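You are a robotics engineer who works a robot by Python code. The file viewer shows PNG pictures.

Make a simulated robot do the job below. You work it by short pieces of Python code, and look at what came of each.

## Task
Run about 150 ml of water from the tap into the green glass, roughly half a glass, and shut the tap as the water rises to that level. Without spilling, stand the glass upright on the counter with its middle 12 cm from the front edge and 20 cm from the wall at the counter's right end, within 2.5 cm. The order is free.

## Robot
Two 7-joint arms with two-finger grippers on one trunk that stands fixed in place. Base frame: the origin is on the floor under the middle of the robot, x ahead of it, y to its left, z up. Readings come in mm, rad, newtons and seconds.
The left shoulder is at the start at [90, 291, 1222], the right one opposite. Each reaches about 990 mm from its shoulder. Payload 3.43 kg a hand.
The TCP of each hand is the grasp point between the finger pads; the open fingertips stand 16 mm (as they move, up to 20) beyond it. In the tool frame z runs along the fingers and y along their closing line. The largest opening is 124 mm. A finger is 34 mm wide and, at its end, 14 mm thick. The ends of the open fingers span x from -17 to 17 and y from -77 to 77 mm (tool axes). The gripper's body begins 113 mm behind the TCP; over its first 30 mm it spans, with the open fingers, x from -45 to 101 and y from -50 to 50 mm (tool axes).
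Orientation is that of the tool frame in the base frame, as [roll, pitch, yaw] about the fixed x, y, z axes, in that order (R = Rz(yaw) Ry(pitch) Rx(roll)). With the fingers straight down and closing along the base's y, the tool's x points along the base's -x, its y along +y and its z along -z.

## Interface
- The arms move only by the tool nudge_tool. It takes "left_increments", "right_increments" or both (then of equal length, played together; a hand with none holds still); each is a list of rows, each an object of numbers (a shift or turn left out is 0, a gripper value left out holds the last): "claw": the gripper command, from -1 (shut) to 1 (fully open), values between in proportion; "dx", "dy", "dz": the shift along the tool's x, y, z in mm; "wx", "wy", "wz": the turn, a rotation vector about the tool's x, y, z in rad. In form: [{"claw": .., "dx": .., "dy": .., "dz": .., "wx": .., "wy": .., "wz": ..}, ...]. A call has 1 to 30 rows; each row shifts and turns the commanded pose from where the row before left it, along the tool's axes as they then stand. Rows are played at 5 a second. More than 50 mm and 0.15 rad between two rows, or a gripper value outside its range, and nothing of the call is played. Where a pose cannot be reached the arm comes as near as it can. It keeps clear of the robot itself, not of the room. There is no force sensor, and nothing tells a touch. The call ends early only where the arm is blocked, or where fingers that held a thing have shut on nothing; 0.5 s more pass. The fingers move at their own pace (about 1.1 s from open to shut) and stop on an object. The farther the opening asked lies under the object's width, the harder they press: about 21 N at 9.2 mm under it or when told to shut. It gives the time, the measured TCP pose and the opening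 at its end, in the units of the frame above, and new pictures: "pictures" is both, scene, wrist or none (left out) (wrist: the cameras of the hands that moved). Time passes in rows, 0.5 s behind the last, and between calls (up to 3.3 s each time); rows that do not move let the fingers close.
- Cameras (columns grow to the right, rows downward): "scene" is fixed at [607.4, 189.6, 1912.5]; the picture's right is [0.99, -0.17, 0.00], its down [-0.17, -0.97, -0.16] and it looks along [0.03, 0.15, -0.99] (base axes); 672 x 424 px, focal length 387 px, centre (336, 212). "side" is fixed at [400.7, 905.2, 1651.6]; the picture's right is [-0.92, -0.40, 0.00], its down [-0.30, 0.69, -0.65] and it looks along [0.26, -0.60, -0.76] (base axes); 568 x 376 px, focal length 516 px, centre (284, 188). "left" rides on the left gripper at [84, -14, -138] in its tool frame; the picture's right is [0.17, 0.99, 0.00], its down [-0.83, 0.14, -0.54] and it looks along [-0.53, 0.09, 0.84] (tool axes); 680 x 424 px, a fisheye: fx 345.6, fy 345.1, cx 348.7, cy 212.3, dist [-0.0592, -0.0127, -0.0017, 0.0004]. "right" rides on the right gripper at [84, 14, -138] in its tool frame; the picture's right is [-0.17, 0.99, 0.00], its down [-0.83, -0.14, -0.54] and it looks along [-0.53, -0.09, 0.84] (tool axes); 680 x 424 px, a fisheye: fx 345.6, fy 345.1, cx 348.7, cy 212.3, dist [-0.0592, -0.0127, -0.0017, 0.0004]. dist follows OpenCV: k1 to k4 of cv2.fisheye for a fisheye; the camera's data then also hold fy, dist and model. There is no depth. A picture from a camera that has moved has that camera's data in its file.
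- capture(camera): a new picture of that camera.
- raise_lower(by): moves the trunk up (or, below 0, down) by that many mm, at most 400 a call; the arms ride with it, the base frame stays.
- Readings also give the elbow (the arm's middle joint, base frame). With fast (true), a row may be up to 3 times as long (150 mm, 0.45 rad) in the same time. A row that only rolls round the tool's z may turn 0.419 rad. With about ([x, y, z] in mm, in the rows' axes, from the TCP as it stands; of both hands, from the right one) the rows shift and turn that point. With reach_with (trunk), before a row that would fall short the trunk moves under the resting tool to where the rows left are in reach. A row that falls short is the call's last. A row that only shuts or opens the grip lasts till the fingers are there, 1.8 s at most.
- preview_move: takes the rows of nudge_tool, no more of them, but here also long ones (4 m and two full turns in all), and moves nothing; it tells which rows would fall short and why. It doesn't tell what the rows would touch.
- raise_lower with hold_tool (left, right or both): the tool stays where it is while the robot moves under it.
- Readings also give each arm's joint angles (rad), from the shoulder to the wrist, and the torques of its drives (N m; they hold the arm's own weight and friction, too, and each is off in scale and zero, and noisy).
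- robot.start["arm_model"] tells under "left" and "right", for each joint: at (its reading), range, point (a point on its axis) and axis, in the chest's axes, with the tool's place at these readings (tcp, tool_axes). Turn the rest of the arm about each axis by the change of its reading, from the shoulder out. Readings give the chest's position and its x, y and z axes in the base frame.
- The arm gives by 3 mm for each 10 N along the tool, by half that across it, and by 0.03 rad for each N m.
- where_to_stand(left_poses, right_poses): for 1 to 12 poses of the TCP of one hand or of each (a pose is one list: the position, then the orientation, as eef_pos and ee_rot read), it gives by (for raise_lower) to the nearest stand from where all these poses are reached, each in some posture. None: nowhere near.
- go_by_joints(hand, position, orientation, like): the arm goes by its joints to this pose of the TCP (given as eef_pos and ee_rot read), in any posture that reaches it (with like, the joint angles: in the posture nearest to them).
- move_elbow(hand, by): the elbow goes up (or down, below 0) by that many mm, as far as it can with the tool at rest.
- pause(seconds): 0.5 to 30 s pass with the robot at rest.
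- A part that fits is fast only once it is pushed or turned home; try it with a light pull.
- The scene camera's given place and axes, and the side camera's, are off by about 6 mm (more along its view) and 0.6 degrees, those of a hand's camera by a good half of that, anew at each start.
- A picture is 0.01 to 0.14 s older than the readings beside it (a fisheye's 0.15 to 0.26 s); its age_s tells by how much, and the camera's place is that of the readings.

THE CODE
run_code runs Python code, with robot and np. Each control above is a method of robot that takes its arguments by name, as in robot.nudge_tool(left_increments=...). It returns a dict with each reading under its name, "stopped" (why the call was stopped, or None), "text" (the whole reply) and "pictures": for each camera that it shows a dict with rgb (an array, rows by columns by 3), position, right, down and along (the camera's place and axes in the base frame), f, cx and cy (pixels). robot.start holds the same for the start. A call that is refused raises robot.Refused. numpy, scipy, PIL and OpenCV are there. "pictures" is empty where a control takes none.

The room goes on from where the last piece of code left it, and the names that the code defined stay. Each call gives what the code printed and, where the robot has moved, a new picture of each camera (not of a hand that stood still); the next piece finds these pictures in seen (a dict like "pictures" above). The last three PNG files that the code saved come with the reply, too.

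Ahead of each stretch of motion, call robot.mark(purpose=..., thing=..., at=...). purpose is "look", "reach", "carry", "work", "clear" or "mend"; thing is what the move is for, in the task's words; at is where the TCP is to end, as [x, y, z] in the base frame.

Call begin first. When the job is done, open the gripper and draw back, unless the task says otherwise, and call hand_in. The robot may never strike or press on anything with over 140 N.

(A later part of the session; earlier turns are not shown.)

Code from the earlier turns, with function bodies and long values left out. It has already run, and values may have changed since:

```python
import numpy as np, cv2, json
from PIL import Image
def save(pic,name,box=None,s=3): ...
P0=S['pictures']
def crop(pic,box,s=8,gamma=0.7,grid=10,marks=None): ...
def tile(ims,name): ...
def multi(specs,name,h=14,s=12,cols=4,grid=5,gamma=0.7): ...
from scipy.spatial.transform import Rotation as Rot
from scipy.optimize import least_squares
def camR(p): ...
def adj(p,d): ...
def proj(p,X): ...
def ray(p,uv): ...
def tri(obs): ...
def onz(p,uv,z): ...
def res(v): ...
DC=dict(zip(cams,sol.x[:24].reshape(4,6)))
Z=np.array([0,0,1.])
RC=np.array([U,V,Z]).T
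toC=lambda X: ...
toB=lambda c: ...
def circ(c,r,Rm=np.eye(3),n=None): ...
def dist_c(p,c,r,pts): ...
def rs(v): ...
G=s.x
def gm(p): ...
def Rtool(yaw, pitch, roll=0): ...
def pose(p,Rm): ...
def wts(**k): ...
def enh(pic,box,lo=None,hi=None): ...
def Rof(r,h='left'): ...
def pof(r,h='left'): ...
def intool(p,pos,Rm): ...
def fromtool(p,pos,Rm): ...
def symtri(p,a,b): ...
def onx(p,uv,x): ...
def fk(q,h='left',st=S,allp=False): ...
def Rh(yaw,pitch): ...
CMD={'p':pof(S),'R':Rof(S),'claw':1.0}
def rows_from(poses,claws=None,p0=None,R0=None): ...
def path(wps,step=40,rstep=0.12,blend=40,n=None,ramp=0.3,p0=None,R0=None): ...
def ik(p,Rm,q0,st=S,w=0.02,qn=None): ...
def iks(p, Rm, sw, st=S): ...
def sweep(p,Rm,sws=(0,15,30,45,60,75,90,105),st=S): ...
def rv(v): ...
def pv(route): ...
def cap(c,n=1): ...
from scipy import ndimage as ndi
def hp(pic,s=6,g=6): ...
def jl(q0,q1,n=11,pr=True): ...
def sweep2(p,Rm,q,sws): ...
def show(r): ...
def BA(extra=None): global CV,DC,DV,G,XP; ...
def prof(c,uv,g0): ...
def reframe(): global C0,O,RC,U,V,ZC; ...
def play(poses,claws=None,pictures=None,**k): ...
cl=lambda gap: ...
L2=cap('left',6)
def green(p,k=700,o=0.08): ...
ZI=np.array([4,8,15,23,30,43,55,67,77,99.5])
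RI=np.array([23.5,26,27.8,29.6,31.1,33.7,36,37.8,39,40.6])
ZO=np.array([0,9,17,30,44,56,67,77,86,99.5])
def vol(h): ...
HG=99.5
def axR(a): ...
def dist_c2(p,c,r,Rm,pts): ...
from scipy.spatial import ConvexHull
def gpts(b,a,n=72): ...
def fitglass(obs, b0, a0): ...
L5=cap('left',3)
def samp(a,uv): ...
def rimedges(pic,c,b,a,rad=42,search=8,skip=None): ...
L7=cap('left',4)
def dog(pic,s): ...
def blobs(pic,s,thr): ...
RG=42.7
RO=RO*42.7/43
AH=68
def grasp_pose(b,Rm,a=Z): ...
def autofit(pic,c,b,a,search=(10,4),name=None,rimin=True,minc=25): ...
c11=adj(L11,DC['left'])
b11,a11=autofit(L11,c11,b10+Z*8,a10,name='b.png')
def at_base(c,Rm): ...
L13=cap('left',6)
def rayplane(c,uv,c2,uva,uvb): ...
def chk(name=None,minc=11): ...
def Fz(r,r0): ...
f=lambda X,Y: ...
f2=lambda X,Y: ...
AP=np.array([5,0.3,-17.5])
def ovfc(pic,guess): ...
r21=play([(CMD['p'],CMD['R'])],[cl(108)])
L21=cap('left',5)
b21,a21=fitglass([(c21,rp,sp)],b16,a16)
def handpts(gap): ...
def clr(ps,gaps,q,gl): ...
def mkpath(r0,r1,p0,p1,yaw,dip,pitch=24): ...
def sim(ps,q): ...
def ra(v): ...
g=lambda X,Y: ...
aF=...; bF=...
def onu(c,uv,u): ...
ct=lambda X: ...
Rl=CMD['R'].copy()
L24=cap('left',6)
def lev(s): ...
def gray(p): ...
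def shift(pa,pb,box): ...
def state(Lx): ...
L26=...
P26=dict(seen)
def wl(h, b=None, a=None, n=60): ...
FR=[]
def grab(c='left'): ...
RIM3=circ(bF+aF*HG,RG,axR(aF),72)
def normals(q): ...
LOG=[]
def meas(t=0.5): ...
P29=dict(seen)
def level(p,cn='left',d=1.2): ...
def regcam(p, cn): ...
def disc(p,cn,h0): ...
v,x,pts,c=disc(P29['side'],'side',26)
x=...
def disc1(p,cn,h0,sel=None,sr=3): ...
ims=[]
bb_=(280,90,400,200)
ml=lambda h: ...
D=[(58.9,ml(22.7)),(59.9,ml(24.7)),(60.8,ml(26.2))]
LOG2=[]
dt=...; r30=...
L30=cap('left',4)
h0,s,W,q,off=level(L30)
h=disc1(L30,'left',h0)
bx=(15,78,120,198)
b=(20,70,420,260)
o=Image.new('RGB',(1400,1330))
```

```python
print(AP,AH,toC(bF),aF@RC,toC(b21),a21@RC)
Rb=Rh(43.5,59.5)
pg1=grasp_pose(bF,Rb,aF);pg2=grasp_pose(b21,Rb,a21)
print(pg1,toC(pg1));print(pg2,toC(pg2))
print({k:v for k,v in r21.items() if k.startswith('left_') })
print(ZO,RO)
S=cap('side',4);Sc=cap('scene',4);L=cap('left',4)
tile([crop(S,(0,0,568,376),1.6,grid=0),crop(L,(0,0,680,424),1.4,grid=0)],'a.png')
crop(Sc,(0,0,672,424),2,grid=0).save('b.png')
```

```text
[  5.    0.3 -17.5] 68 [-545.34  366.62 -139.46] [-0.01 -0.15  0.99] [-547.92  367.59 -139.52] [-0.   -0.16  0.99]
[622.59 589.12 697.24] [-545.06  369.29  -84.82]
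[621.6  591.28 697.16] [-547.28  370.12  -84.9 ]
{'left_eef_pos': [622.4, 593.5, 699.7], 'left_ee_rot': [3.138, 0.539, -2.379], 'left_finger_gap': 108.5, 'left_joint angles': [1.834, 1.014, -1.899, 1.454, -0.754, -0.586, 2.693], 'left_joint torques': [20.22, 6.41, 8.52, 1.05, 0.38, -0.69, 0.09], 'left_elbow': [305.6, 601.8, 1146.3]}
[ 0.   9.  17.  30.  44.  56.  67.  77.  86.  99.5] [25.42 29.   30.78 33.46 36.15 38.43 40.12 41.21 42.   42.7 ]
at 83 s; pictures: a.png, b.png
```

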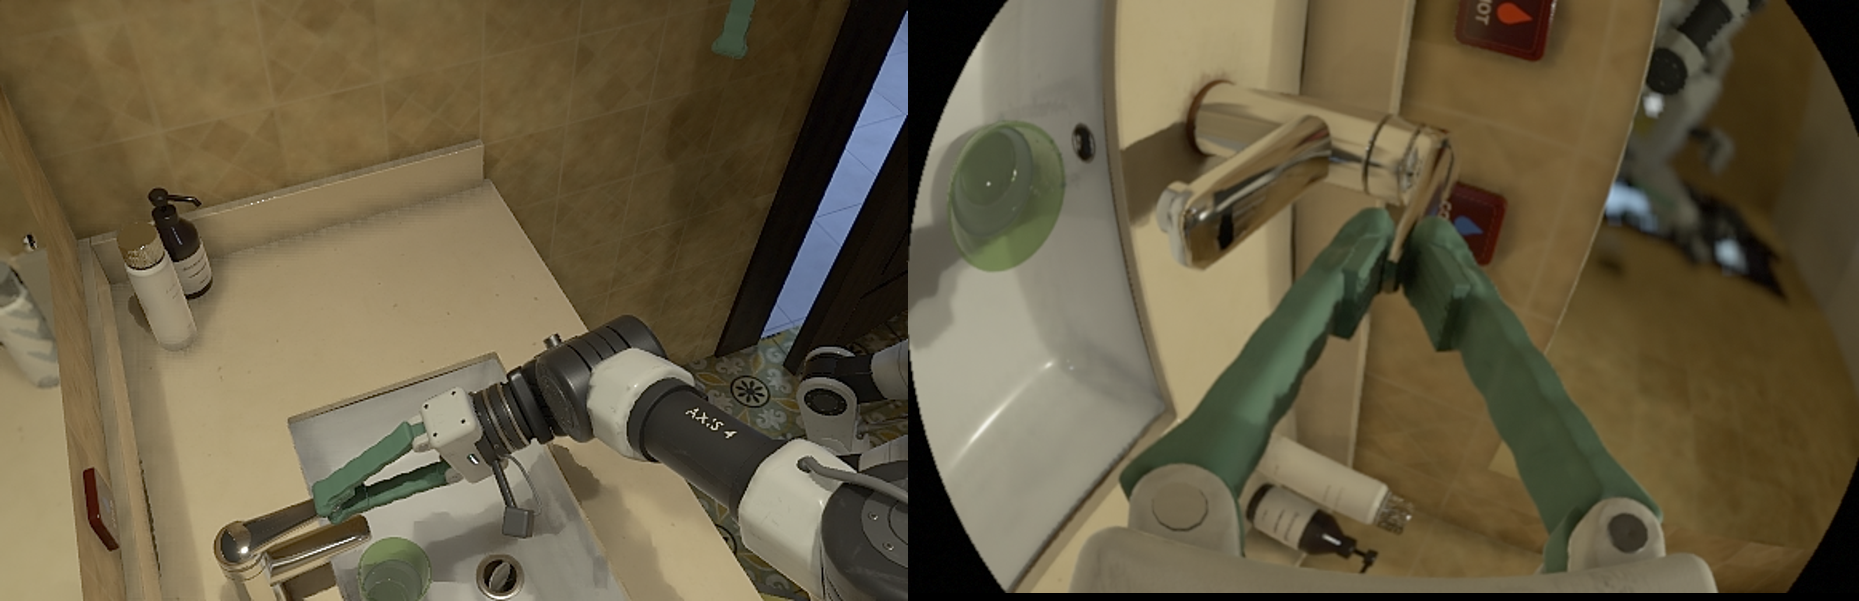

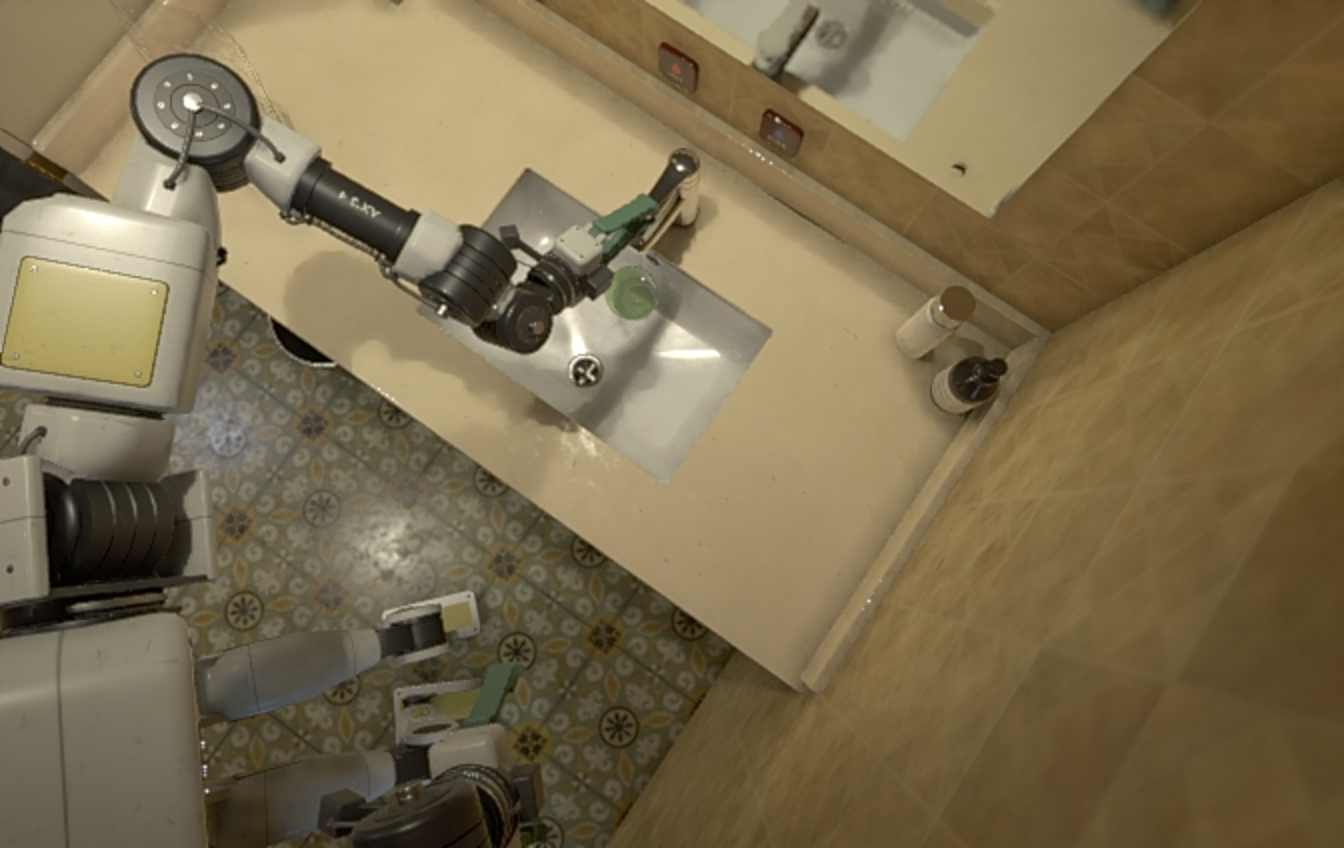

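```python
pgr=(pg1+pg2)/2
ppre=pgr-Rb[:,2]*88
print(toC(ppre))
pback=lev(-3)[0]-Rl[:,2]*40
print(toC(pback))
def Rt(t): return Rtool(39+4.5*t,24+35.5*t,270-90*t)
wps=[(pback,Rt(0)),(toB([-552,327,140]),Rt(.36)),(toB([-549,320,80]),Rt(.68)),(ppre,Rb)]
ps=path(wps,step=40,rstep=0.12,blend=20)
print(len(ps))
gaps=[]
for p,Rm in ps:
    z=toC(p)[2]
    gaps.append(float(np.interp(-z,[-170,-70,-5],[30,42,108])))
print(np.round(gaps))
q30=r30['left_joint angles']
print(sim(ps,q30));clr(ps,gaps,np.array(q30),gpts(bF,aF))
print(pv(ps))
```

```text
[-547.43  325.06   -9.04]
[-553.61  360.73  185.42]
23
[ 31.  30.  30.  30.  30.  30.  31.  32.  33.  34.  35.  37.  38.  40.  41.  56.  75.  91. 105. 108. 108. 108. 108.]
n 23 margin 0.02 j5 vase 140 err 0.0 dq 0.28 [ 1.91  1.12 -1.78  1.74 -1.05 -0.68  2.88] [-812.  152.  388.]
[-550.  395.  166.] spout 33 lever 10 glass 165 edge 208 [ 2.31  1.27 -2.16  2.   -0.62 -1.22  0.98] 0.0 [-865.  137.  446.]
[-550.  391.  168.] spout 35 lever 8 glass 167 edge 208 [ 2.3   1.27 -2.14  2.02 -0.66 -1.23  1.01] 0.0 [-866.  137.  445.]
[-551.  382.  174.] spout 41 lever 7 glass 173 edge 208 [ 2.28  1.27 -2.09  2.05 -0.78 -1.25  1.09] 0.0 [-866.  136.  444.]
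[-553.  367.  181.] spout 48 lever 20 glass 182 edge 210 [ 2.24  1.25 -1.99  2.09 -1.04 -1.26  1.32] 0.0 [-859.  140.  441.]
[-553.  357.  180.] spout 48 lever 25 glass 181 edge 210 [ 2.21  1.21 -1.93  2.1  -1.28 -1.25  1.6 ] 0.0 [-843.  146.  440.]
[-553.  351.  173.] spout 43 lever 25 glass 174 edge 202 [ 2.2   1.18 -1.91  2.1  -1.38 -1.21  1.8 ] 0.0 [-832.  150.  439.]
[-553.  345.  164.] spout 41 lever 24 glass 167 edge 195 [ 2.18  1.17 -1.9   2.09 -1.43 -1.17  1.95] 0.0 [-826.  151.  437.]
[-553.  339.  156.] spout 43 lever 26 glass 160 edge 185 [ 2.18  1.16 -1.88  2.09 -1.45 -1.12  2.07] 0.0 [-824.  152.  436.]
[-552.  333.  147.] spout 45 lever 29 glass 155 edge 171 [ 2.17  1.16 -1.87  2.1  -1.44 -1.08  2.17] 0.0 [-825.  152.  435.]
[-552.  327.  138.] spout 44 lever 33 glass 146 edge 159 [ 2.15  1.17 -1.86  2.09 -1.42 -1.05  2.25] 0.0 [-827.  151.  433.]
[-551.  325.  126.] spout 38 lever 37 glass 134 edge 146 [ 2.14  1.16 -1.85  2.07 -1.4  -1.01  2.34] 0.0 [-824.  152.  431.]
[-551.  324.  114.] spout 30 lever 46 glass 122 edge 134 [ 2.12  1.16 -1.84  2.05 -1.37 -0.97  2.42] 0.0 [-822.  152.  427.]
[-550.  322.  101.] spout 21 lever 58 glass 110 edge 124 [ 2.1   1.16 -1.83  2.02 -1.34 -0.94  2.48] 0.0 [-823.  152.  424.]
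[-549.  321.   89.] spout 16 lever 69 glass 99 edge 115 [ 2.08  1.16 -1.82  2.   -1.3  -0.9   2.54] 0.0 [-824.  152.  421.]
[-549.  320.   74.] spout 18 lever 82 glass 86 edge 105 [ 2.06  1.16 -1.81  1.97 -1.25 -0.86  2.6 ] 0.0 [-824.  151.  417.]
[-549.  321.   56.] spout 23 lever 94 glass 68 edge 92 [ 2.03  1.15 -1.81  1.92 -1.21 -0.83  2.67] 0.0 [-820.  152.  411.]
[-548.  322.   38.] spout 37 lever 97 glass 53 edge 82 [ 1.99  1.14 -1.8   1.87 -1.17 -0.79  2.73] 0.0 [-817.  153.  405.]
[-548.  323.   21.] spout 50 lever 96 glass 39 edge 73 [ 1.97  1.13 -1.79  1.83 -1.13 -0.76  2.79] 0.0 [-815.  153.  399.]
[-548.  324.    8.] spout 62 lever 96 glass 31 edge 67 [ 1.94  1.12 -1.79  1.79 -1.09 -0.72  2.83] 0.0 [-813.  153.  395.]
[-548.  325.   -1.] spout 71 lever 97 glass 26 edge 64 [ 1.92  1.12 -1.78  1.77 -1.07 -0.7   2.86] 0.0 [-812.  152.  391.]
[-547.  325.   -7.] spout 69 lever 99 glass 23 edge 62 [ 1.91  1.12 -1.78  1.75 -1.06 -0.69  2.87] 0.0 [-812.  152.  389.]
[-547.  325.   -9.] spout 68 lever 99 glass 22 edge 61 [ 1.91  1.12 -1.78  1.75 -1.05 -0.68  2.88] 0.0 [-812.  152.  389.]
[-547.  325.   -9.] spout 67 lever 99 glass 22 edge 61 [ 1.91  1.12 -1.78  1.74 -1.05 -0.68  2.88] 0.0 [-812.  152.  388.]
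every row is in reach
at 83 s; pictures: scene, side
```

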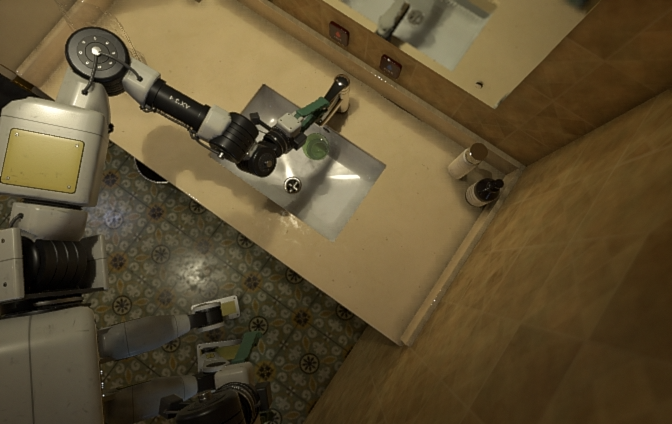

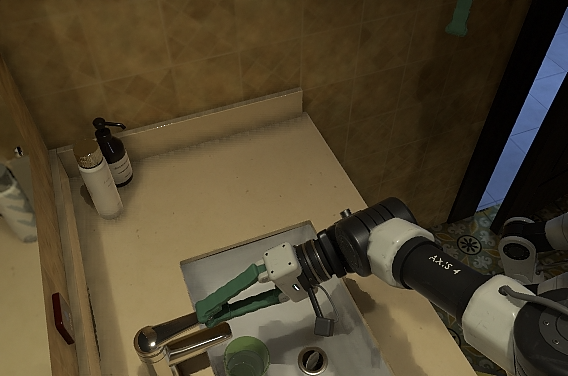

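```python
wps=[(pback,Rtool(39,25,268)),(toB([-552,327,140]),Rtool(40.5,42,240)),(toB([-549,318,80]),Rtool(42,52,210)),(ppre,Rb)]
ps=path(wps,step=40,rstep=0.125,blend=20)
gaps=[float(np.interp(-toC(p)[2],[-160,-70,-5],[30,42,108])) for p,_ in ps]
print(np.round(gaps))
print(sim(ps,q30));clr(ps,gaps,np.array(q30),gpts(bF,aF))
print(pv(ps))
print(max(np.linalg.norm([r['wx'],r['wy'],r['wz']]) for r in rows_from(ps)))
```

```text
[ 30.  30.  30.  30.  30.  30.  30.  31.  32.  34.  36.  37.  39.  41.  51.  70.  88. 103. 108. 108. 108. 108.]
n 22 margin 0.06 j5 vase 140 err 0.0 dq 0.28 [ 1.95  1.11 -1.83  1.75 -1.03 -0.67  2.89] [-809.  154.  394.]
[-550.  395.  166.] spout 33 lever 9 glass 165 edge 208 [ 2.31  1.27 -2.16  2.   -0.63 -1.22  0.98] 0.0 [-865.  137.  446.]
[-550.  391.  168.] spout 36 lever 8 glass 168 edge 208 [ 2.3   1.27 -2.14  2.02 -0.68 -1.23  1.02] 0.0 [-866.  137.  445.]
[-551.  380.  174.] spout 41 lever 8 glass 174 edge 210 [ 2.28  1.27 -2.07  2.05 -0.82 -1.24  1.14] 0.0 [-865.  137.  444.]
[-553.  365.  181.] spout 48 lever 21 glass 182 edge 214 [ 2.25  1.24 -1.99  2.09 -1.11 -1.24  1.41] 0.0 [-855.  141.  444.]
[-553.  356.  179.] spout 47 lever 24 glass 180 edge 211 [ 2.24  1.2  -1.95  2.1  -1.3  -1.19  1.67] 0.0 [-840.  147.  445.]
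[-553.  349.  170.] spout 43 lever 25 glass 172 edge 204 [ 2.24  1.18 -1.94  2.09 -1.38 -1.13  1.83] 0.0 [-832.  149.  446.]
[-553.  342.  161.] spout 44 lever 23 glass 165 edge 199 [ 2.24  1.17 -1.92  2.09 -1.4  -1.06  1.94] 0.0 [-829.  150.  446.]
[-552.  336.  151.] spout 45 lever 26 glass 158 edge 190 [ 2.23  1.18 -1.9   2.08 -1.4  -0.99  2.03] 0.0 [-830.  150.  446.]
[-552.  329.  142.] spout 46 lever 31 glass 151 edge 179 [ 2.23  1.19 -1.89  2.08 -1.38 -0.93  2.1 ] 0.0 [-833.  149.  445.]
[-552.  326.  130.] spout 39 lever 36 glass 139 edge 166 [ 2.21  1.18 -1.88  2.06 -1.36 -0.89  2.19] 0.0 [-831.  150.  442.]
[-551.  324.  118.] spout 31 lever 44 glass 127 edge 153 [ 2.19  1.17 -1.87  2.03 -1.35 -0.86  2.29] 0.0 [-828.  151.  439.]
[-550.  322.  105.] spout 23 lever 56 glass 115 edge 141 [ 2.17  1.17 -1.87  2.01 -1.32 -0.83  2.38] 0.0 [-826.  151.  436.]
[-550.  320.   93.] spout 16 lever 66 glass 103 edge 130 [ 2.15  1.17 -1.86  1.98 -1.29 -0.8   2.46] 0.0 [-826.  152.  432.]
[-549.  318.   79.] spout 19 lever 78 glass 92 edge 119 [ 2.12  1.16 -1.85  1.96 -1.26 -0.77  2.54] 0.0 [-826.  151.  428.]
[-549.  320.   61.] spout 21 lever 90 glass 74 edge 105 [ 2.09  1.15 -1.85  1.92 -1.21 -0.76  2.62] 0.0 [-822.  152.  421.]
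[-548.  321.   42.] spout 35 lever 93 glass 57 edge 90 [ 2.05  1.14 -1.85  1.87 -1.17 -0.74  2.7 ] 0.0 [-818.  153.  414.]
[-548.  322.   25.] spout 48 lever 93 glass 42 edge 78 [ 2.02  1.13 -1.84  1.83 -1.12 -0.72  2.77] 0.0 [-814.  154.  407.]
[-548.  324.   10.] spout 60 lever 94 glass 32 edge 70 [ 1.99  1.12 -1.84  1.79 -1.09 -0.7   2.82] 0.0 [-812.  154.  402.]
[-548.  324.   -0.] spout 70 lever 96 glass 26 edge 65 [ 1.96  1.12 -1.84  1.77 -1.06 -0.69  2.86] 0.0 [-810.  154.  397.]
[-547.  325.   -6.] spout 68 lever 98 glass 23 edge 62 [ 1.95  1.11 -1.83  1.75 -1.04 -0.68  2.88] 0.0 [-810.  154.  395.]
[-547.  325.   -9.] spout 68 lever 99 glass 22 edge 61 [ 1.95  1.11 -1.83  1.75 -1.04 -0.67  2.89] 0.0 [-809.  154.  394.]
[-547.  325.   -9.] spout 67 lever 99 glass 22 edge 61 [ 1.95  1.11 -1.83  1.75 -1.03 -0.67  2.89] 0.0 [-809.  154.  394.]
every row is in reach
0.11947660189949047
at 83 s; pictures: scene, side
```

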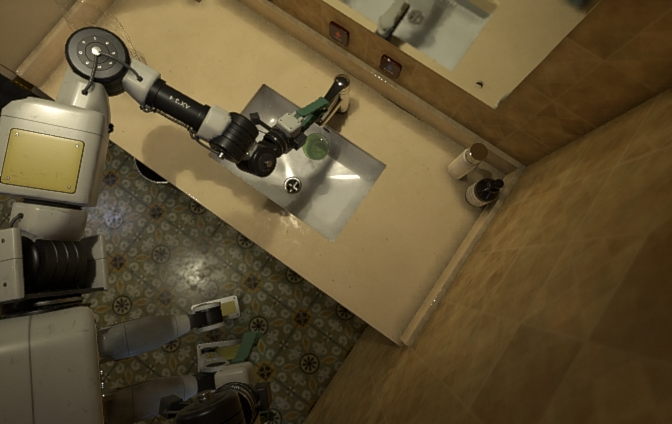

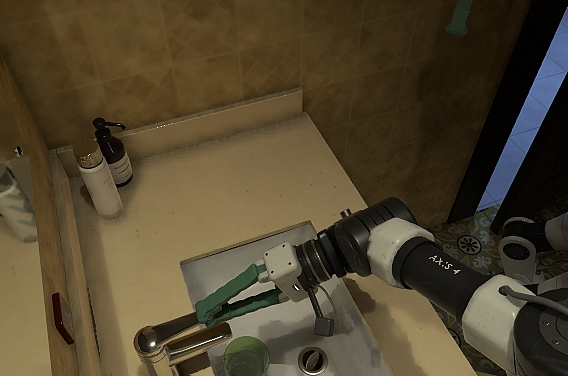

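```python
robot.mark(purpose="clear",thing="tap",at=[float(x) for x in CMD['p']])
r31=robot.nudge_tool(left_increments=[{'claw':cl(32)}]);show(r31)
robot.mark(purpose="reach",thing="green glass",at=[float(x) for x in pgr])
r32=play(ps,[cl(max(g,32)) for g in gaps])
S=cap('side',4);Sc=cap('scene',4);L=cap('left',4)
tile([crop(S,(0,0,568,376),1.6,grid=0),crop(L,(0,0,680,424),1.4,grid=0)],'a.png')
```

```text
t 83.7 stopped None pos [638.1 611.  948.3] C [-549.51  395.73  166.24] gap 31.9
 err [ 0.17 -0.12  0.85] rot err deg [-0.21  0.01  0.37]
 q [2.316, 1.265, -2.175, 2.004, -0.609, -1.223, 0.965] tau [15.94, -1.14, 10.06, 1.22, 0.68, -0.98, 0.08] elb [-863.  135.  447.] chest [72.3, -0.4, 1231.7]
t 88.1 stopped None pos [587.5 558.1 773.4] C [-548.03  322.54   -8.66] gap 108.2
 err [-2.2  -1.36  0.38] rot err deg [-0.07 -0.1   0.03]
 q [1.965, 1.105, -1.869, 1.745, -1.023, -0.67, 2.902] tau [18.72, 4.87, 9.52, 1.98, 0.26, -0.77, 0.01] elb [-808.  153.  399.] chest [71.9, 0.2, 1232.4]
at 88 s; pictures: scene, left, side, a.png
```

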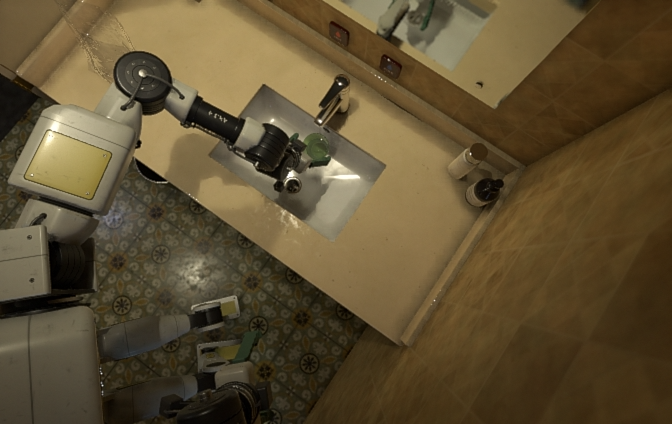

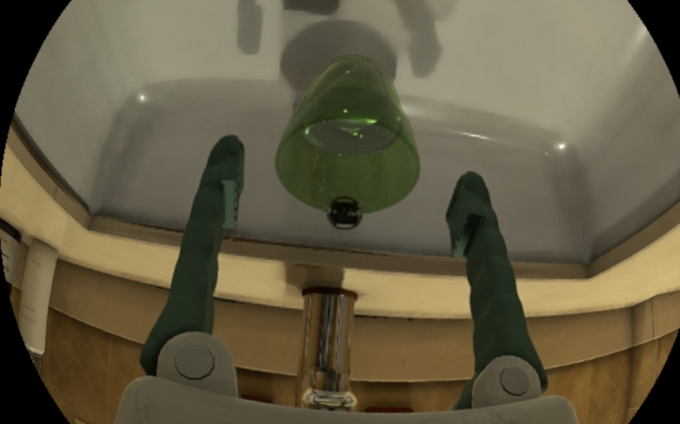

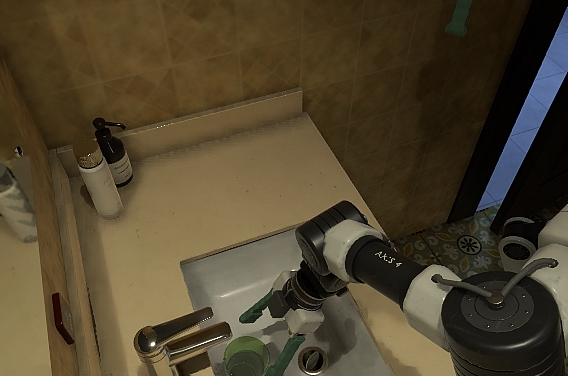

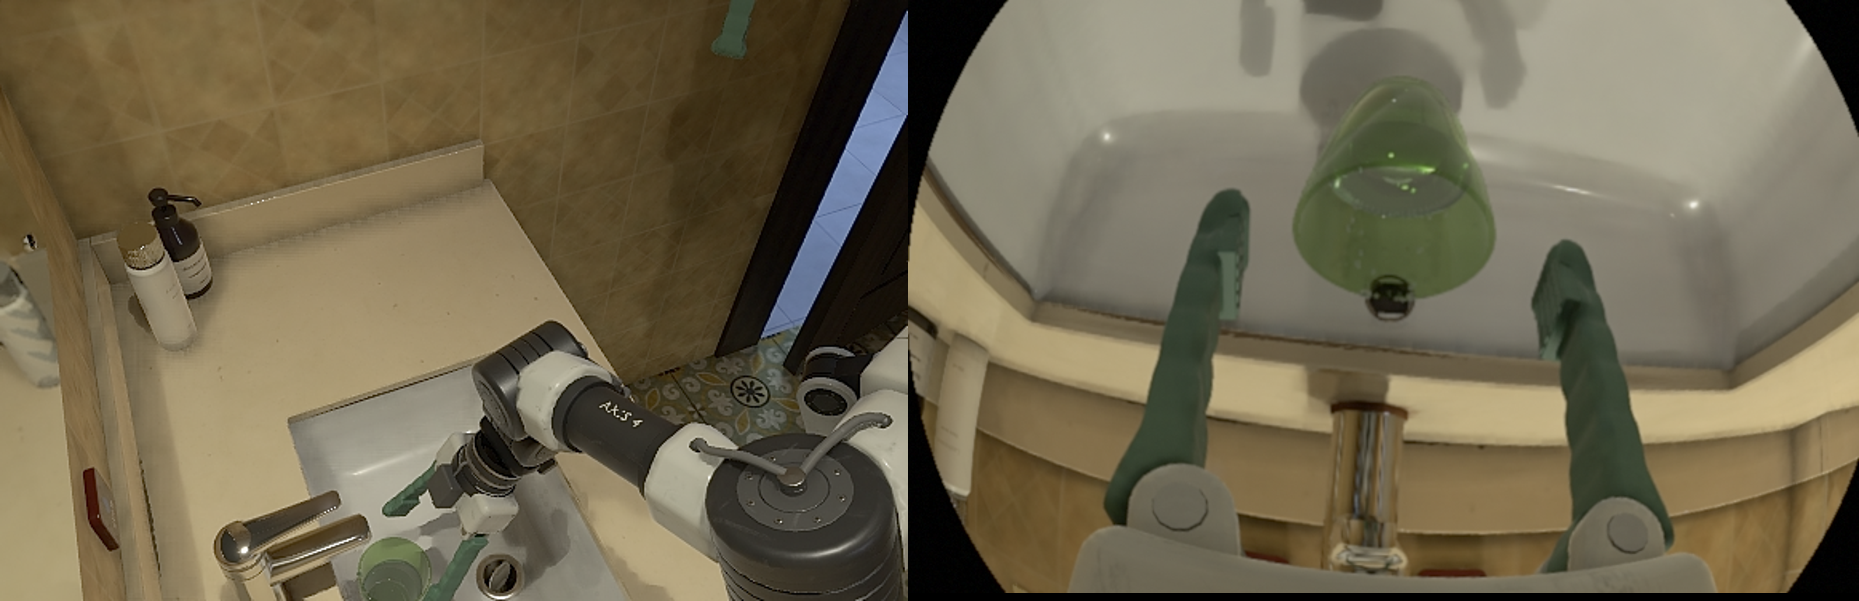

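```python
L32=L;c32=adj(L,DC['left'])
def ring(b,a,z,r,n=48): return circ(b+a*z,r,axR(a),n)
m=np.concatenate([proj(c32,ring(bF,aF,99.5,42.7)),proj(c32,ring(bF,aF,0,25.4,24))])
box=(260,40,440,235)
tile([crop(L,box,5,gamma=0.8),crop(L,box,5,gamma=0.8,marks=m,grid=0)],'a.png')
bx=(125,295,285,376)
tile([crop(P0['side'],bx,6),crop(S,bx,6)],'b.png')
```

```text
at 88 s; pictures: a.png, b.png
```

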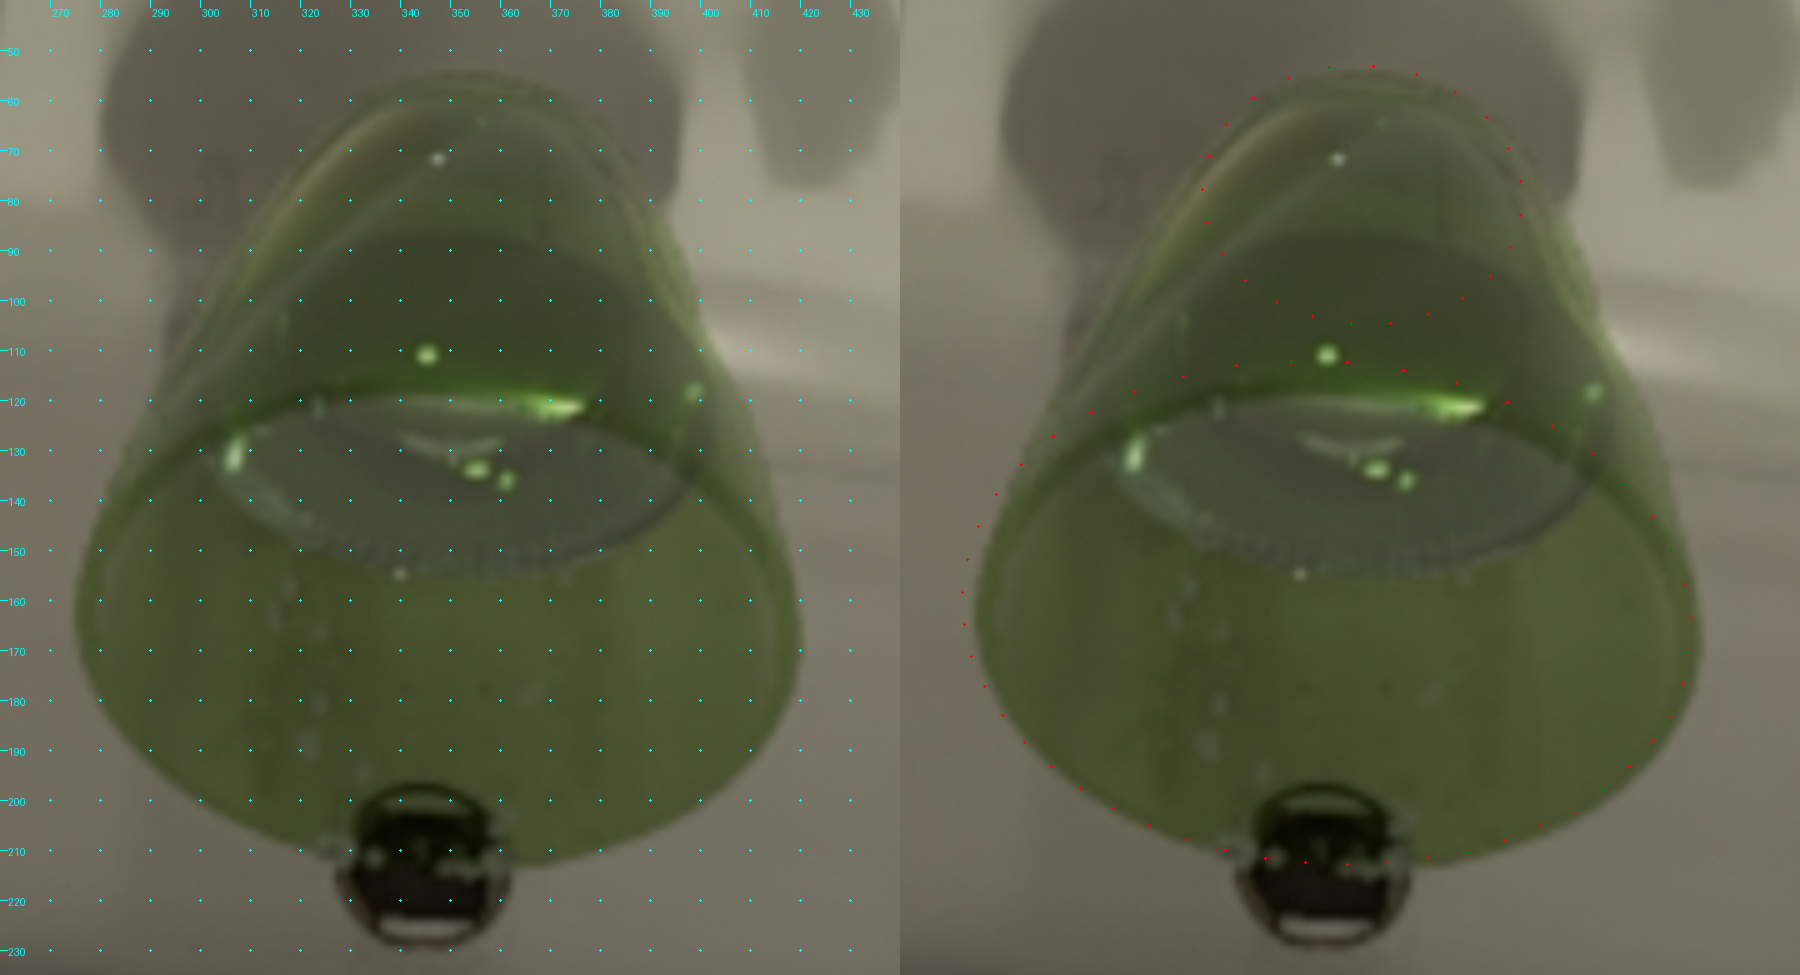

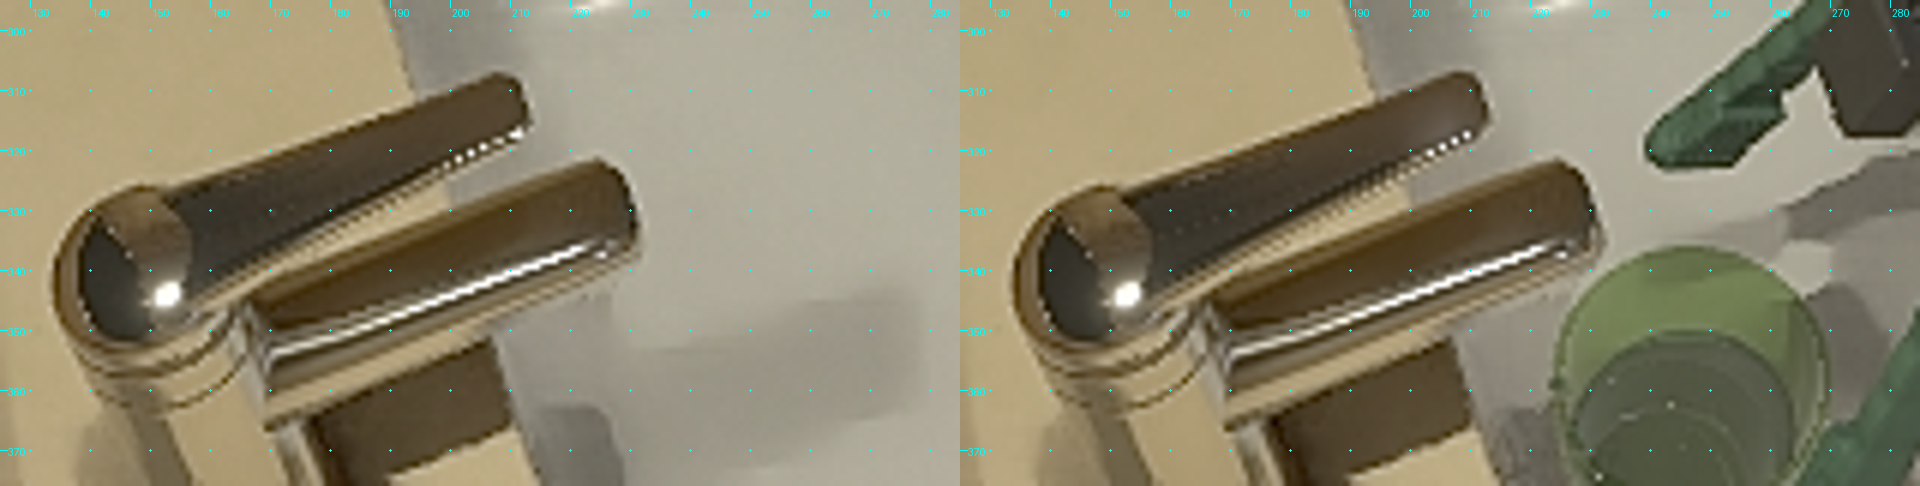

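```python
rp=[(275,163),(280,180),(300,198.5),(320,208),(380,211.6),(400,202),(416,185),(420.4,168),(340,114.5),(310,121),(380,119.5),(404,134),(284,140)]
sp=[(290,119),(300,101),(312,81),(330,62),(354,54),(374,60.6),(390,78),(400,101),(410,124),(417,146)]
b32,a32=fitglass([(c32,rp,sp)],bF,aF)
wp=[(303,135),(320,149),(350,155.2),(380,149.6),(400,134),(403,120),(392,100),(370,89),(350,86.6),(326,91)]
for b,a in((b32,a32),(bF,aF)):
    def f(v):
        w=wl(v[0],b,a);cen=w.mean(0);return dist_c2(c32,cen,np.linalg.norm(w-cen,axis=1).mean()+v[1],np.eye(3),wp)
    s=least_squares(f,[58,0]);print(s.x,ml(s.x[0]),np.round(s.fun,1))
print(ZI,RI,[ (h,round(vol(h)),round(ml(h))) for h in (50,55,58,60,62,99)])
m=np.concatenate([proj(c32,ring(b32,a32,99.5,42.7)),proj(c32,ring(b32,a32,0,25.4,24)),proj(c32,wl(58.3,b32,a32))])
crop(enh(L,box),box,5,gamma=0.8,marks=m,grid=0).save('a.png')
print(toC(grasp_pose(b32,Rb,a32)),toC(pgr))
```

```text
base [-546.38  367.46 -139.28] rim [-547.85  352.17  -40.97] axis [-0.01 -0.15  0.99] tilt 8.9 lowest -143.2 rms 0.69
[56.6  -1.18] 142.9659472001248 [ 1.6  1.7 -0.2 -1.8 -1.3 -0.2  1.3  0.7 -0.2 -1.5]
[57.78 -1.2 ] 147.786185436193 [-0.4  0.6 -0.4 -1.2  0.3  1.4  2.1  0.7 -0.9 -3. ]
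[ 4.   8.  15.  23.  30.  43.  55.  67.  77.  99.5] [23.5 26.  27.8 29.6 31.1 33.7 36.  37.8 39.  40.6] [(50, 133, 117), (55, 153, 136), (58, 166, 149), (60, 174, 157), (62, 183, 165), (99, 360, 341)]
[-546.71  370.18  -84.64] [-546.17  369.7   -84.86]
at 88 s; pictures: a.png
```

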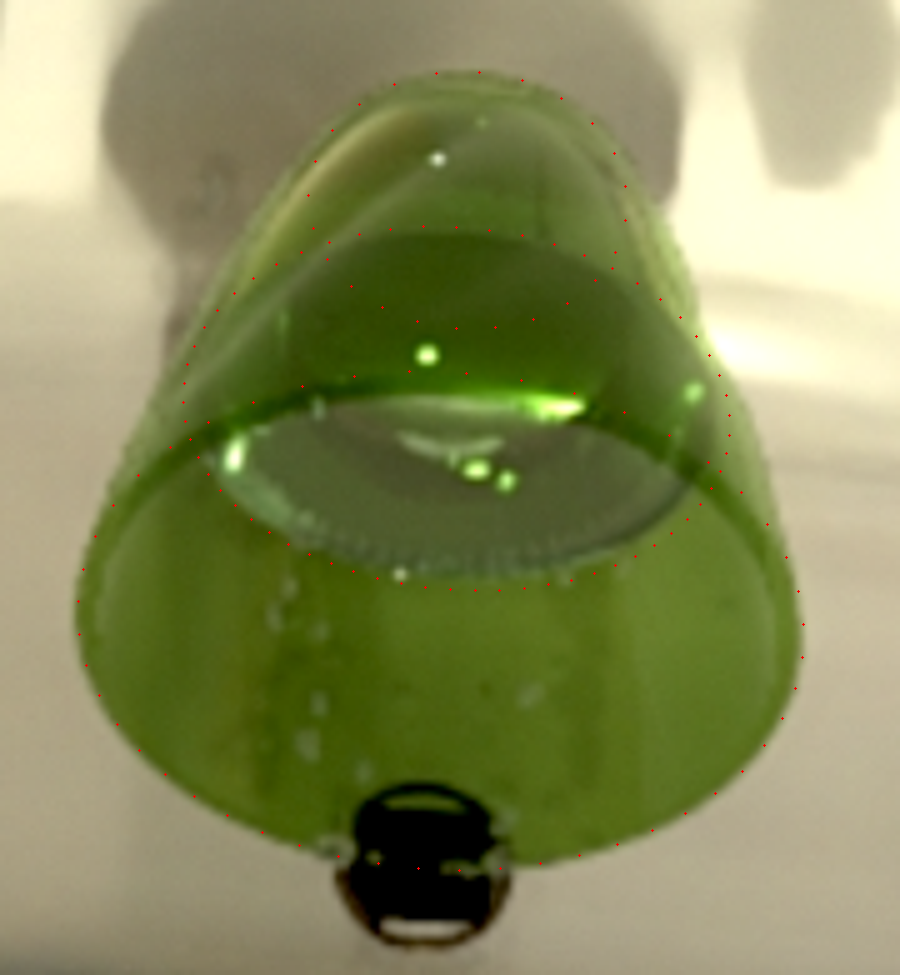

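```python
pgr=grasp_pose(b32,Rb,a32)
R32=Rof(r32);Mc=R32.T@camR(c32);pc=R32.T@(c32['position']-pof(r32))
a_t=Mc@camR(c11).T@a11;b_t=pc+Mc@camR(c11).T@(b11-c11['position'])
print('first good grip: axis in tool',a_t,np.degrees(np.arctan2(a_t[0],-a_t[2])),'base',b_t,'AH pt',b_t+a_t*68)
BTn=Rb.T@(b32-pgr);ATn=Rb.T@a32
print('now',ATn,np.degrees(np.arctan2(ATn[0],-ATn[2])),BTn)
def upright(Rm,at):
    a=Rm@at;ax=np.cross(a,[0,0,1.]);return Rot.from_rotvec(ax/np.linalg.norm(ax)*np.arccos(a[2])).as_matrix()@Rm
def atb(c,yaw,bt,at):
    Rm=upright(Rh(yaw,68),at);return (toB(c)-Rm@bt,Rm)
psA=path([(pgr,Rb)],step=22,rstep=0.1)
print(sim(psA,r32['left_joint angles']));clr(psA,[108]*len(psA),np.array(r32['left_joint angles']),gpts(b32,a32))
q=np.array(r32['left_joint angles'])
for p,Rm in psA:q,e=ik(p,Rm,q,w=0.1)
qg=q
W=[atb([-540,350,-120],43,BTn,ATn),atb([-495,320,-85],36,BTn,ATn),atb([-445,295,-35],26,BTn,ATn),atb([-400,275,28],16,BTn,ATn),atb([-300,195,35],2,BTn,ATn),atb([-200,120,25],-10,BTn,ATn),atb([-200,120,0],-10,BTn,ATn)]
psB=path(W,step=22,rstep=0.07,blend=25,p0=pgr,R0=Rb,ramp=.2)
print(sim(psB,qg));clr(psB,[81]*len(psB),qg,gpts(b32,a32))
```

```text
first good grip: axis in tool [-0.47  0.02 -0.88] -27.896391757536446 base [37.38 -0.84 39.99] AH pt [  5.58   0.76 -20.09]
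now [-0.37  0.01 -0.93] -21.637428430384745 [30.07 -0.41 45.7 ]
n 6 margin 0.12 j7 vase 165 err 0.0 dq 0.07 [ 1.85  1.01 -1.92  1.46 -0.75 -0.58  2.71] [-777.  156.  363.]
[-547.  327.  -13.] spout 64 lever 99 glass 19 edge 60 [ 1.96  1.1  -1.87  1.73 -1.01 -0.66  2.89] 0.0 [-806.  154.  395.]
[-547.  337.  -29.] spout 54 lever 100 glass 11 edge 56 [ 1.94  1.09 -1.88  1.68 -0.95 -0.65  2.84] 0.0 [-801.  155.  389.]
[-547.  348.  -47.] spout 43 lever 98 glass 12 edge 59 [ 1.91  1.07 -1.89  1.61 -0.88 -0.63  2.79] 0.0 [-795.  155.  381.]
[-547.  358.  -65.] spout 35 lever 101 glass 12 edge 57 [ 1.88  1.04 -1.91  1.54 -0.82 -0.61  2.75] 0.0 [-787.  156.  373.]
[-547.  368.  -81.] spout 37 lever 106 glass 10 edge 60 [ 1.85  1.02 -1.92  1.48 -0.76 -0.59  2.72] 0.0 [-779.  156.  365.]
[-547.  370.  -85.] spout 39 lever 108 glass 9 edge 62 [ 1.85  1.01 -1.92  1.46 -0.75 -0.58  2.71] 0.0 [-777.  156.  363.]
n 32 margin 0.27 j5 vase 188 err 0.0 dq 0.05 [ 2.11  0.42 -1.8   1.51 -1.11 -0.31  2.45] [-545.  130.  424.]
[-547.  370.  -84.] spout 39 lever 108 glass 2 edge 62 [ 1.85  1.01 -1.92  1.46 -0.75 -0.58  2.71] 0.0 [-777.  156.  363.]
[-546.  370.  -83.] spout 38 lever 106 glass 1 edge 63 [ 1.85  1.01 -1.92  1.46 -0.76 -0.57  2.71] 0.0 [-776.  156.  364.]
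[-545.  368.  -81.] spout 34 lever 102 glass 3 edge 65 [ 1.86  1.01 -1.91  1.45 -0.79 -0.54  2.71] 0.0 [-775.  157.  366.]
[-543.  366.  -76.] spout 28 lever 95 glass 2 edge 70 [ 1.88  1.01 -1.9   1.44 -0.83 -0.49  2.71] 0.0 [-773.  158.  370.]
[-539.  362.  -69.] spout 22 lever 86 glass 3 edge 78 [ 1.9   1.   -1.89  1.43 -0.88 -0.44  2.71] 0.0 [-770.  159.  374.]
[-530.  355.  -60.] spout 18 lever 80 glass 1 edge 78 [ 1.92  0.99 -1.88  1.44 -0.93 -0.41  2.71] 0.0 [-766.  160.  379.]
[-515.  345.  -48.] spout 23 lever 75 glass 12 edge 74 [ 1.94  0.99 -1.87  1.47 -0.96 -0.41  2.71] 0.0 [-762.  161.  384.]
[-500.  336.  -36.] spout 30 lever 75 glass 16 edge 72 [ 1.97  0.98 -1.87  1.51 -0.99 -0.42  2.71] 0.0 [-758.  163.  389.]
[-485.  327.  -23.] spout 36 lever 75 glass 9 edge 75 [ 1.99  0.97 -1.86  1.54 -1.01 -0.42  2.7 ] 0.0 [-754.  164.  395.]
[-470.  320.  -10.] spout 48 lever 80 glass 13 edge 82 [ 2.02  0.96 -1.85  1.57 -1.04 -0.41  2.69] 0.0 [-749.  165.  401.]
[-456.  313.    5.] spout 60 lever 83 glass 27 edge 92 [ 2.04  0.95 -1.85  1.59 -1.07 -0.41  2.68] 0.0 [-744.  166.  407.]
[-442.  306.   20.] spout 66 lever 91 glass 45 edge 105 [ 2.07  0.93 -1.84  1.61 -1.09 -0.39  2.66] 0.0 [-739.  167.  414.]
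[-428.  300.   36.] spout 75 lever 102 glass 65 edge 120 [ 2.1   0.92 -1.83  1.63 -1.12 -0.38  2.65] 0.0 [-734.  168.  421.]
[-416.  294.   53.] spout 87 lever 114 glass 86 edge 133 [ 2.13  0.91 -1.82  1.65 -1.15 -0.36  2.63] 0.0 [-729.  168.  429.]
[-403.  288.   69.] spout 101 lever 129 glass 106 edge 131 [ 2.15  0.9  -1.81  1.66 -1.17 -0.34  2.61] 0.0 [-724.  168.  436.]
[-389.  279.   79.] spout 118 lever 141 glass 125 edge 125 [ 2.17  0.88 -1.8   1.67 -1.18 -0.33  2.6 ] 0.0 [-716.  168.  441.]
[-373.  267.   83.] spout 139 lever 159 glass 140 edge 115 [ 2.17  0.85 -1.8   1.68 -1.19 -0.32  2.59] 0.0 [-704.  168.  443.]
[-356.  254.   84.] spout 160 lever 179 glass 156 edge 103 [ 2.18  0.81 -1.79  1.68 -1.19 -0.32  2.59] 0.0 [-691.  168.  444.]
[-339.  240.   85.] spout 181 lever 200 glass 174 edge 91 [ 2.18  0.78 -1.79  1.68 -1.19 -0.32  2.59] 0.0 [-678.  167.  444.]
[-322.  227.   87.] spout 202 lever 221 glass 192 edge 82 [ 2.18  0.74 -1.79  1.68 -1.19 -0.32  2.58] 0.0 [-664.  165.  445.]
[-305.  213.   88.] spout 222 lever 242 glass 210 edge 74 [ 2.18  0.71 -1.79  1.68 -1.19 -0.31  2.57] 0.0 [-650.  163.  445.]
[-288.  200.   88.] spout 243 lever 264 glass 229 edge 67 [ 2.17  0.67 -1.78  1.67 -1.19 -0.31  2.57] 0.0 [-635.  161.  445.]
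[-271.  187.   86.] spout 264 lever 284 glass 248 edge 63 [ 2.17  0.63 -1.78  1.65 -1.18 -0.31  2.56] 0.0 [-619.  157.  444.]
[-254.  174.   85.] spout 285 lever 305 glass 267 edge 60 [ 2.17  0.58 -1.78  1.63 -1.18 -0.31  2.54] 0.0 [-604.  153.  443.]
[-236.  161.   83.] spout 306 lever 326 glass 287 edge 59 [ 2.16  0.54 -1.78  1.61 -1.17 -0.3   2.53] 0.0 [-588.  148.  442.]
[-219.  148.   81.] spout 327 lever 347 glass 307 edge 61 [ 2.16  0.5  -1.78  1.58 -1.16 -0.3   2.51] 0.0 [-572.  142.  440.]
[-204.  136.   79.] spout 346 lever 364 glass 324 edge 64 [ 2.15  0.46 -1.78  1.56 -1.15 -0.29  2.49] 0.0 [-558.  136.  439.]
[-195.  129.   72.] spout 357 lever 374 glass 333 edge 55 [ 2.14  0.43 -1.78  1.54 -1.14 -0.29  2.47] 0.0 [-550.  133.  434.]
[-191.  126.   64.] spout 362 lever 378 glass 336 edge 46 [ 2.13  0.42 -1.79  1.52 -1.13 -0.3   2.46] 0.0 [-546.  131.  430.]
[-191.  126.   57.] spout 362 lever 377 glass 334 edge 40 [ 2.12  0.42 -1.79  1.52 -1.11 -0.31  2.46] 0.0 [-545.  130.  426.]
[-191.  126.   54.] spout 362 lever 377 glass 334 edge 38 [ 2.11  0.42 -1.8   1.51 -1.11 -0.31  2.45] 0.0 [-545.  130.  424.]
[-191.  126.   54.] spout 362 lever 377 glass 334 edge 38 [ 2.11  0.42 -1.8   1.51 -1.11 -0.31  2.45] 0.0 [-545.  130.  424.]
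at 88 s; pictures: none, as the robot has not moved
```

```python
Rg=Rh(43.5,56.5);pgr=grasp_pose(b32,Rg,a32)
psA=path([(pgr,Rg)],step=20,rstep=0.1)
print(sim(psA,r32['left_joint angles']));clr(psA,[108]*len(psA),np.array(r32['left_joint angles']),gpts(b32,a32))
print(pv(psA))
```

```text
n 7 margin 0.11 j7 vase 165 err 0.0 dq 0.07 [ 1.84  1.01 -1.94  1.49 -0.71 -0.65  2.71] [-778.  155.  361.]
[-547.  327.  -12.] spout 66 lever 99 glass 20 edge 60 [ 1.97  1.11 -1.87  1.74 -1.01 -0.67  2.89] 0.0 [-807.  154.  396.]
[-547.  334.  -24.] spout 58 lever 100 glass 11 edge 55 [ 1.94  1.09 -1.88  1.7  -0.96 -0.67  2.86] 0.0 [-803.  155.  391.]
[-547.  343.  -39.] spout 50 lever 102 glass 11 edge 55 [ 1.92  1.08 -1.89  1.65 -0.9  -0.67  2.82] 0.0 [-798.  155.  384.]
[-547.  353.  -54.] spout 42 lever 103 glass 11 edge 52 [ 1.89  1.06 -1.91  1.6  -0.83 -0.67  2.78] 0.0 [-792.  155.  377.]
[-547.  362.  -69.] spout 39 lever 107 glass 12 edge 52 [ 1.86  1.04 -1.92  1.54 -0.77 -0.66  2.74] 0.0 [-785.  155.  369.]
[-547.  369.  -81.] spout 42 lever 112 glass 10 edge 56 [ 1.84  1.02 -1.93  1.5  -0.72 -0.65  2.72] 0.0 [-780.  155.  363.]
[-547.  371.  -84.] spout 43 lever 113 glass 9 edge 58 [ 1.84  1.01 -1.94  1.49 -0.71 -0.65  2.71] 0.0 [-778.  155.  361.]
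every row is in reach
at 88 s; pictures: scene, side
```

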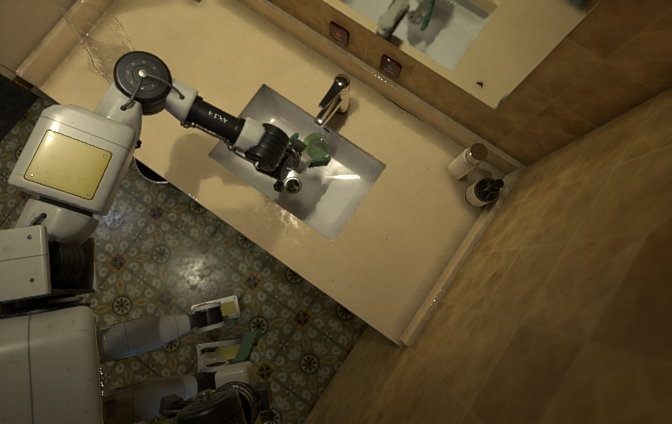

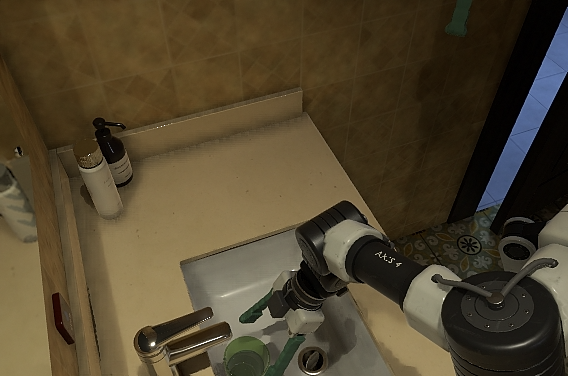

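```python
robot.mark(purpose="reach",thing="green glass",at=[float(x) for x in pgr])
r33=play(psA)
L33=cap('left',4);c33=adj(L33,DC['left'])
m=np.concatenate([proj(c33,ring(b32,a32,99.5,42.7)),proj(c33,ring(b32,a32,0,25.4,24)),proj(c33,wl(57.5,b32,a32))])
box=(215,110,475,370)
tile([crop(L33,box,3.6,gamma=0.7),crop(L33,box,3.6,gamma=0.7,marks=m,grid=0)],'a.png')
print('AH pt in tool',Rof(r33).T@(b32+a32*68-pof(r33)))
```

```text
t 90.0 stopped None pos [621.3 591.3 697.6] C [-547.51  369.92  -84.46] gap 108.2
 err [-1.22 -0.06 -0.53] rot err deg [ 0.05 -0.19 -0.07]
 q [1.836, 1.016, -1.936, 1.492, -0.71, -0.653, 2.71] tau [19.58, 6.87, 8.26, 0.66, 0.49, -0.7, 0.02] elb [-778.  154.  361.] chest [72.6, -0.8, 1232.1]
AH pt in tool [  3.88  -0.5  -17.44]
at 90 s; pictures: scene, left, side, a.png
```

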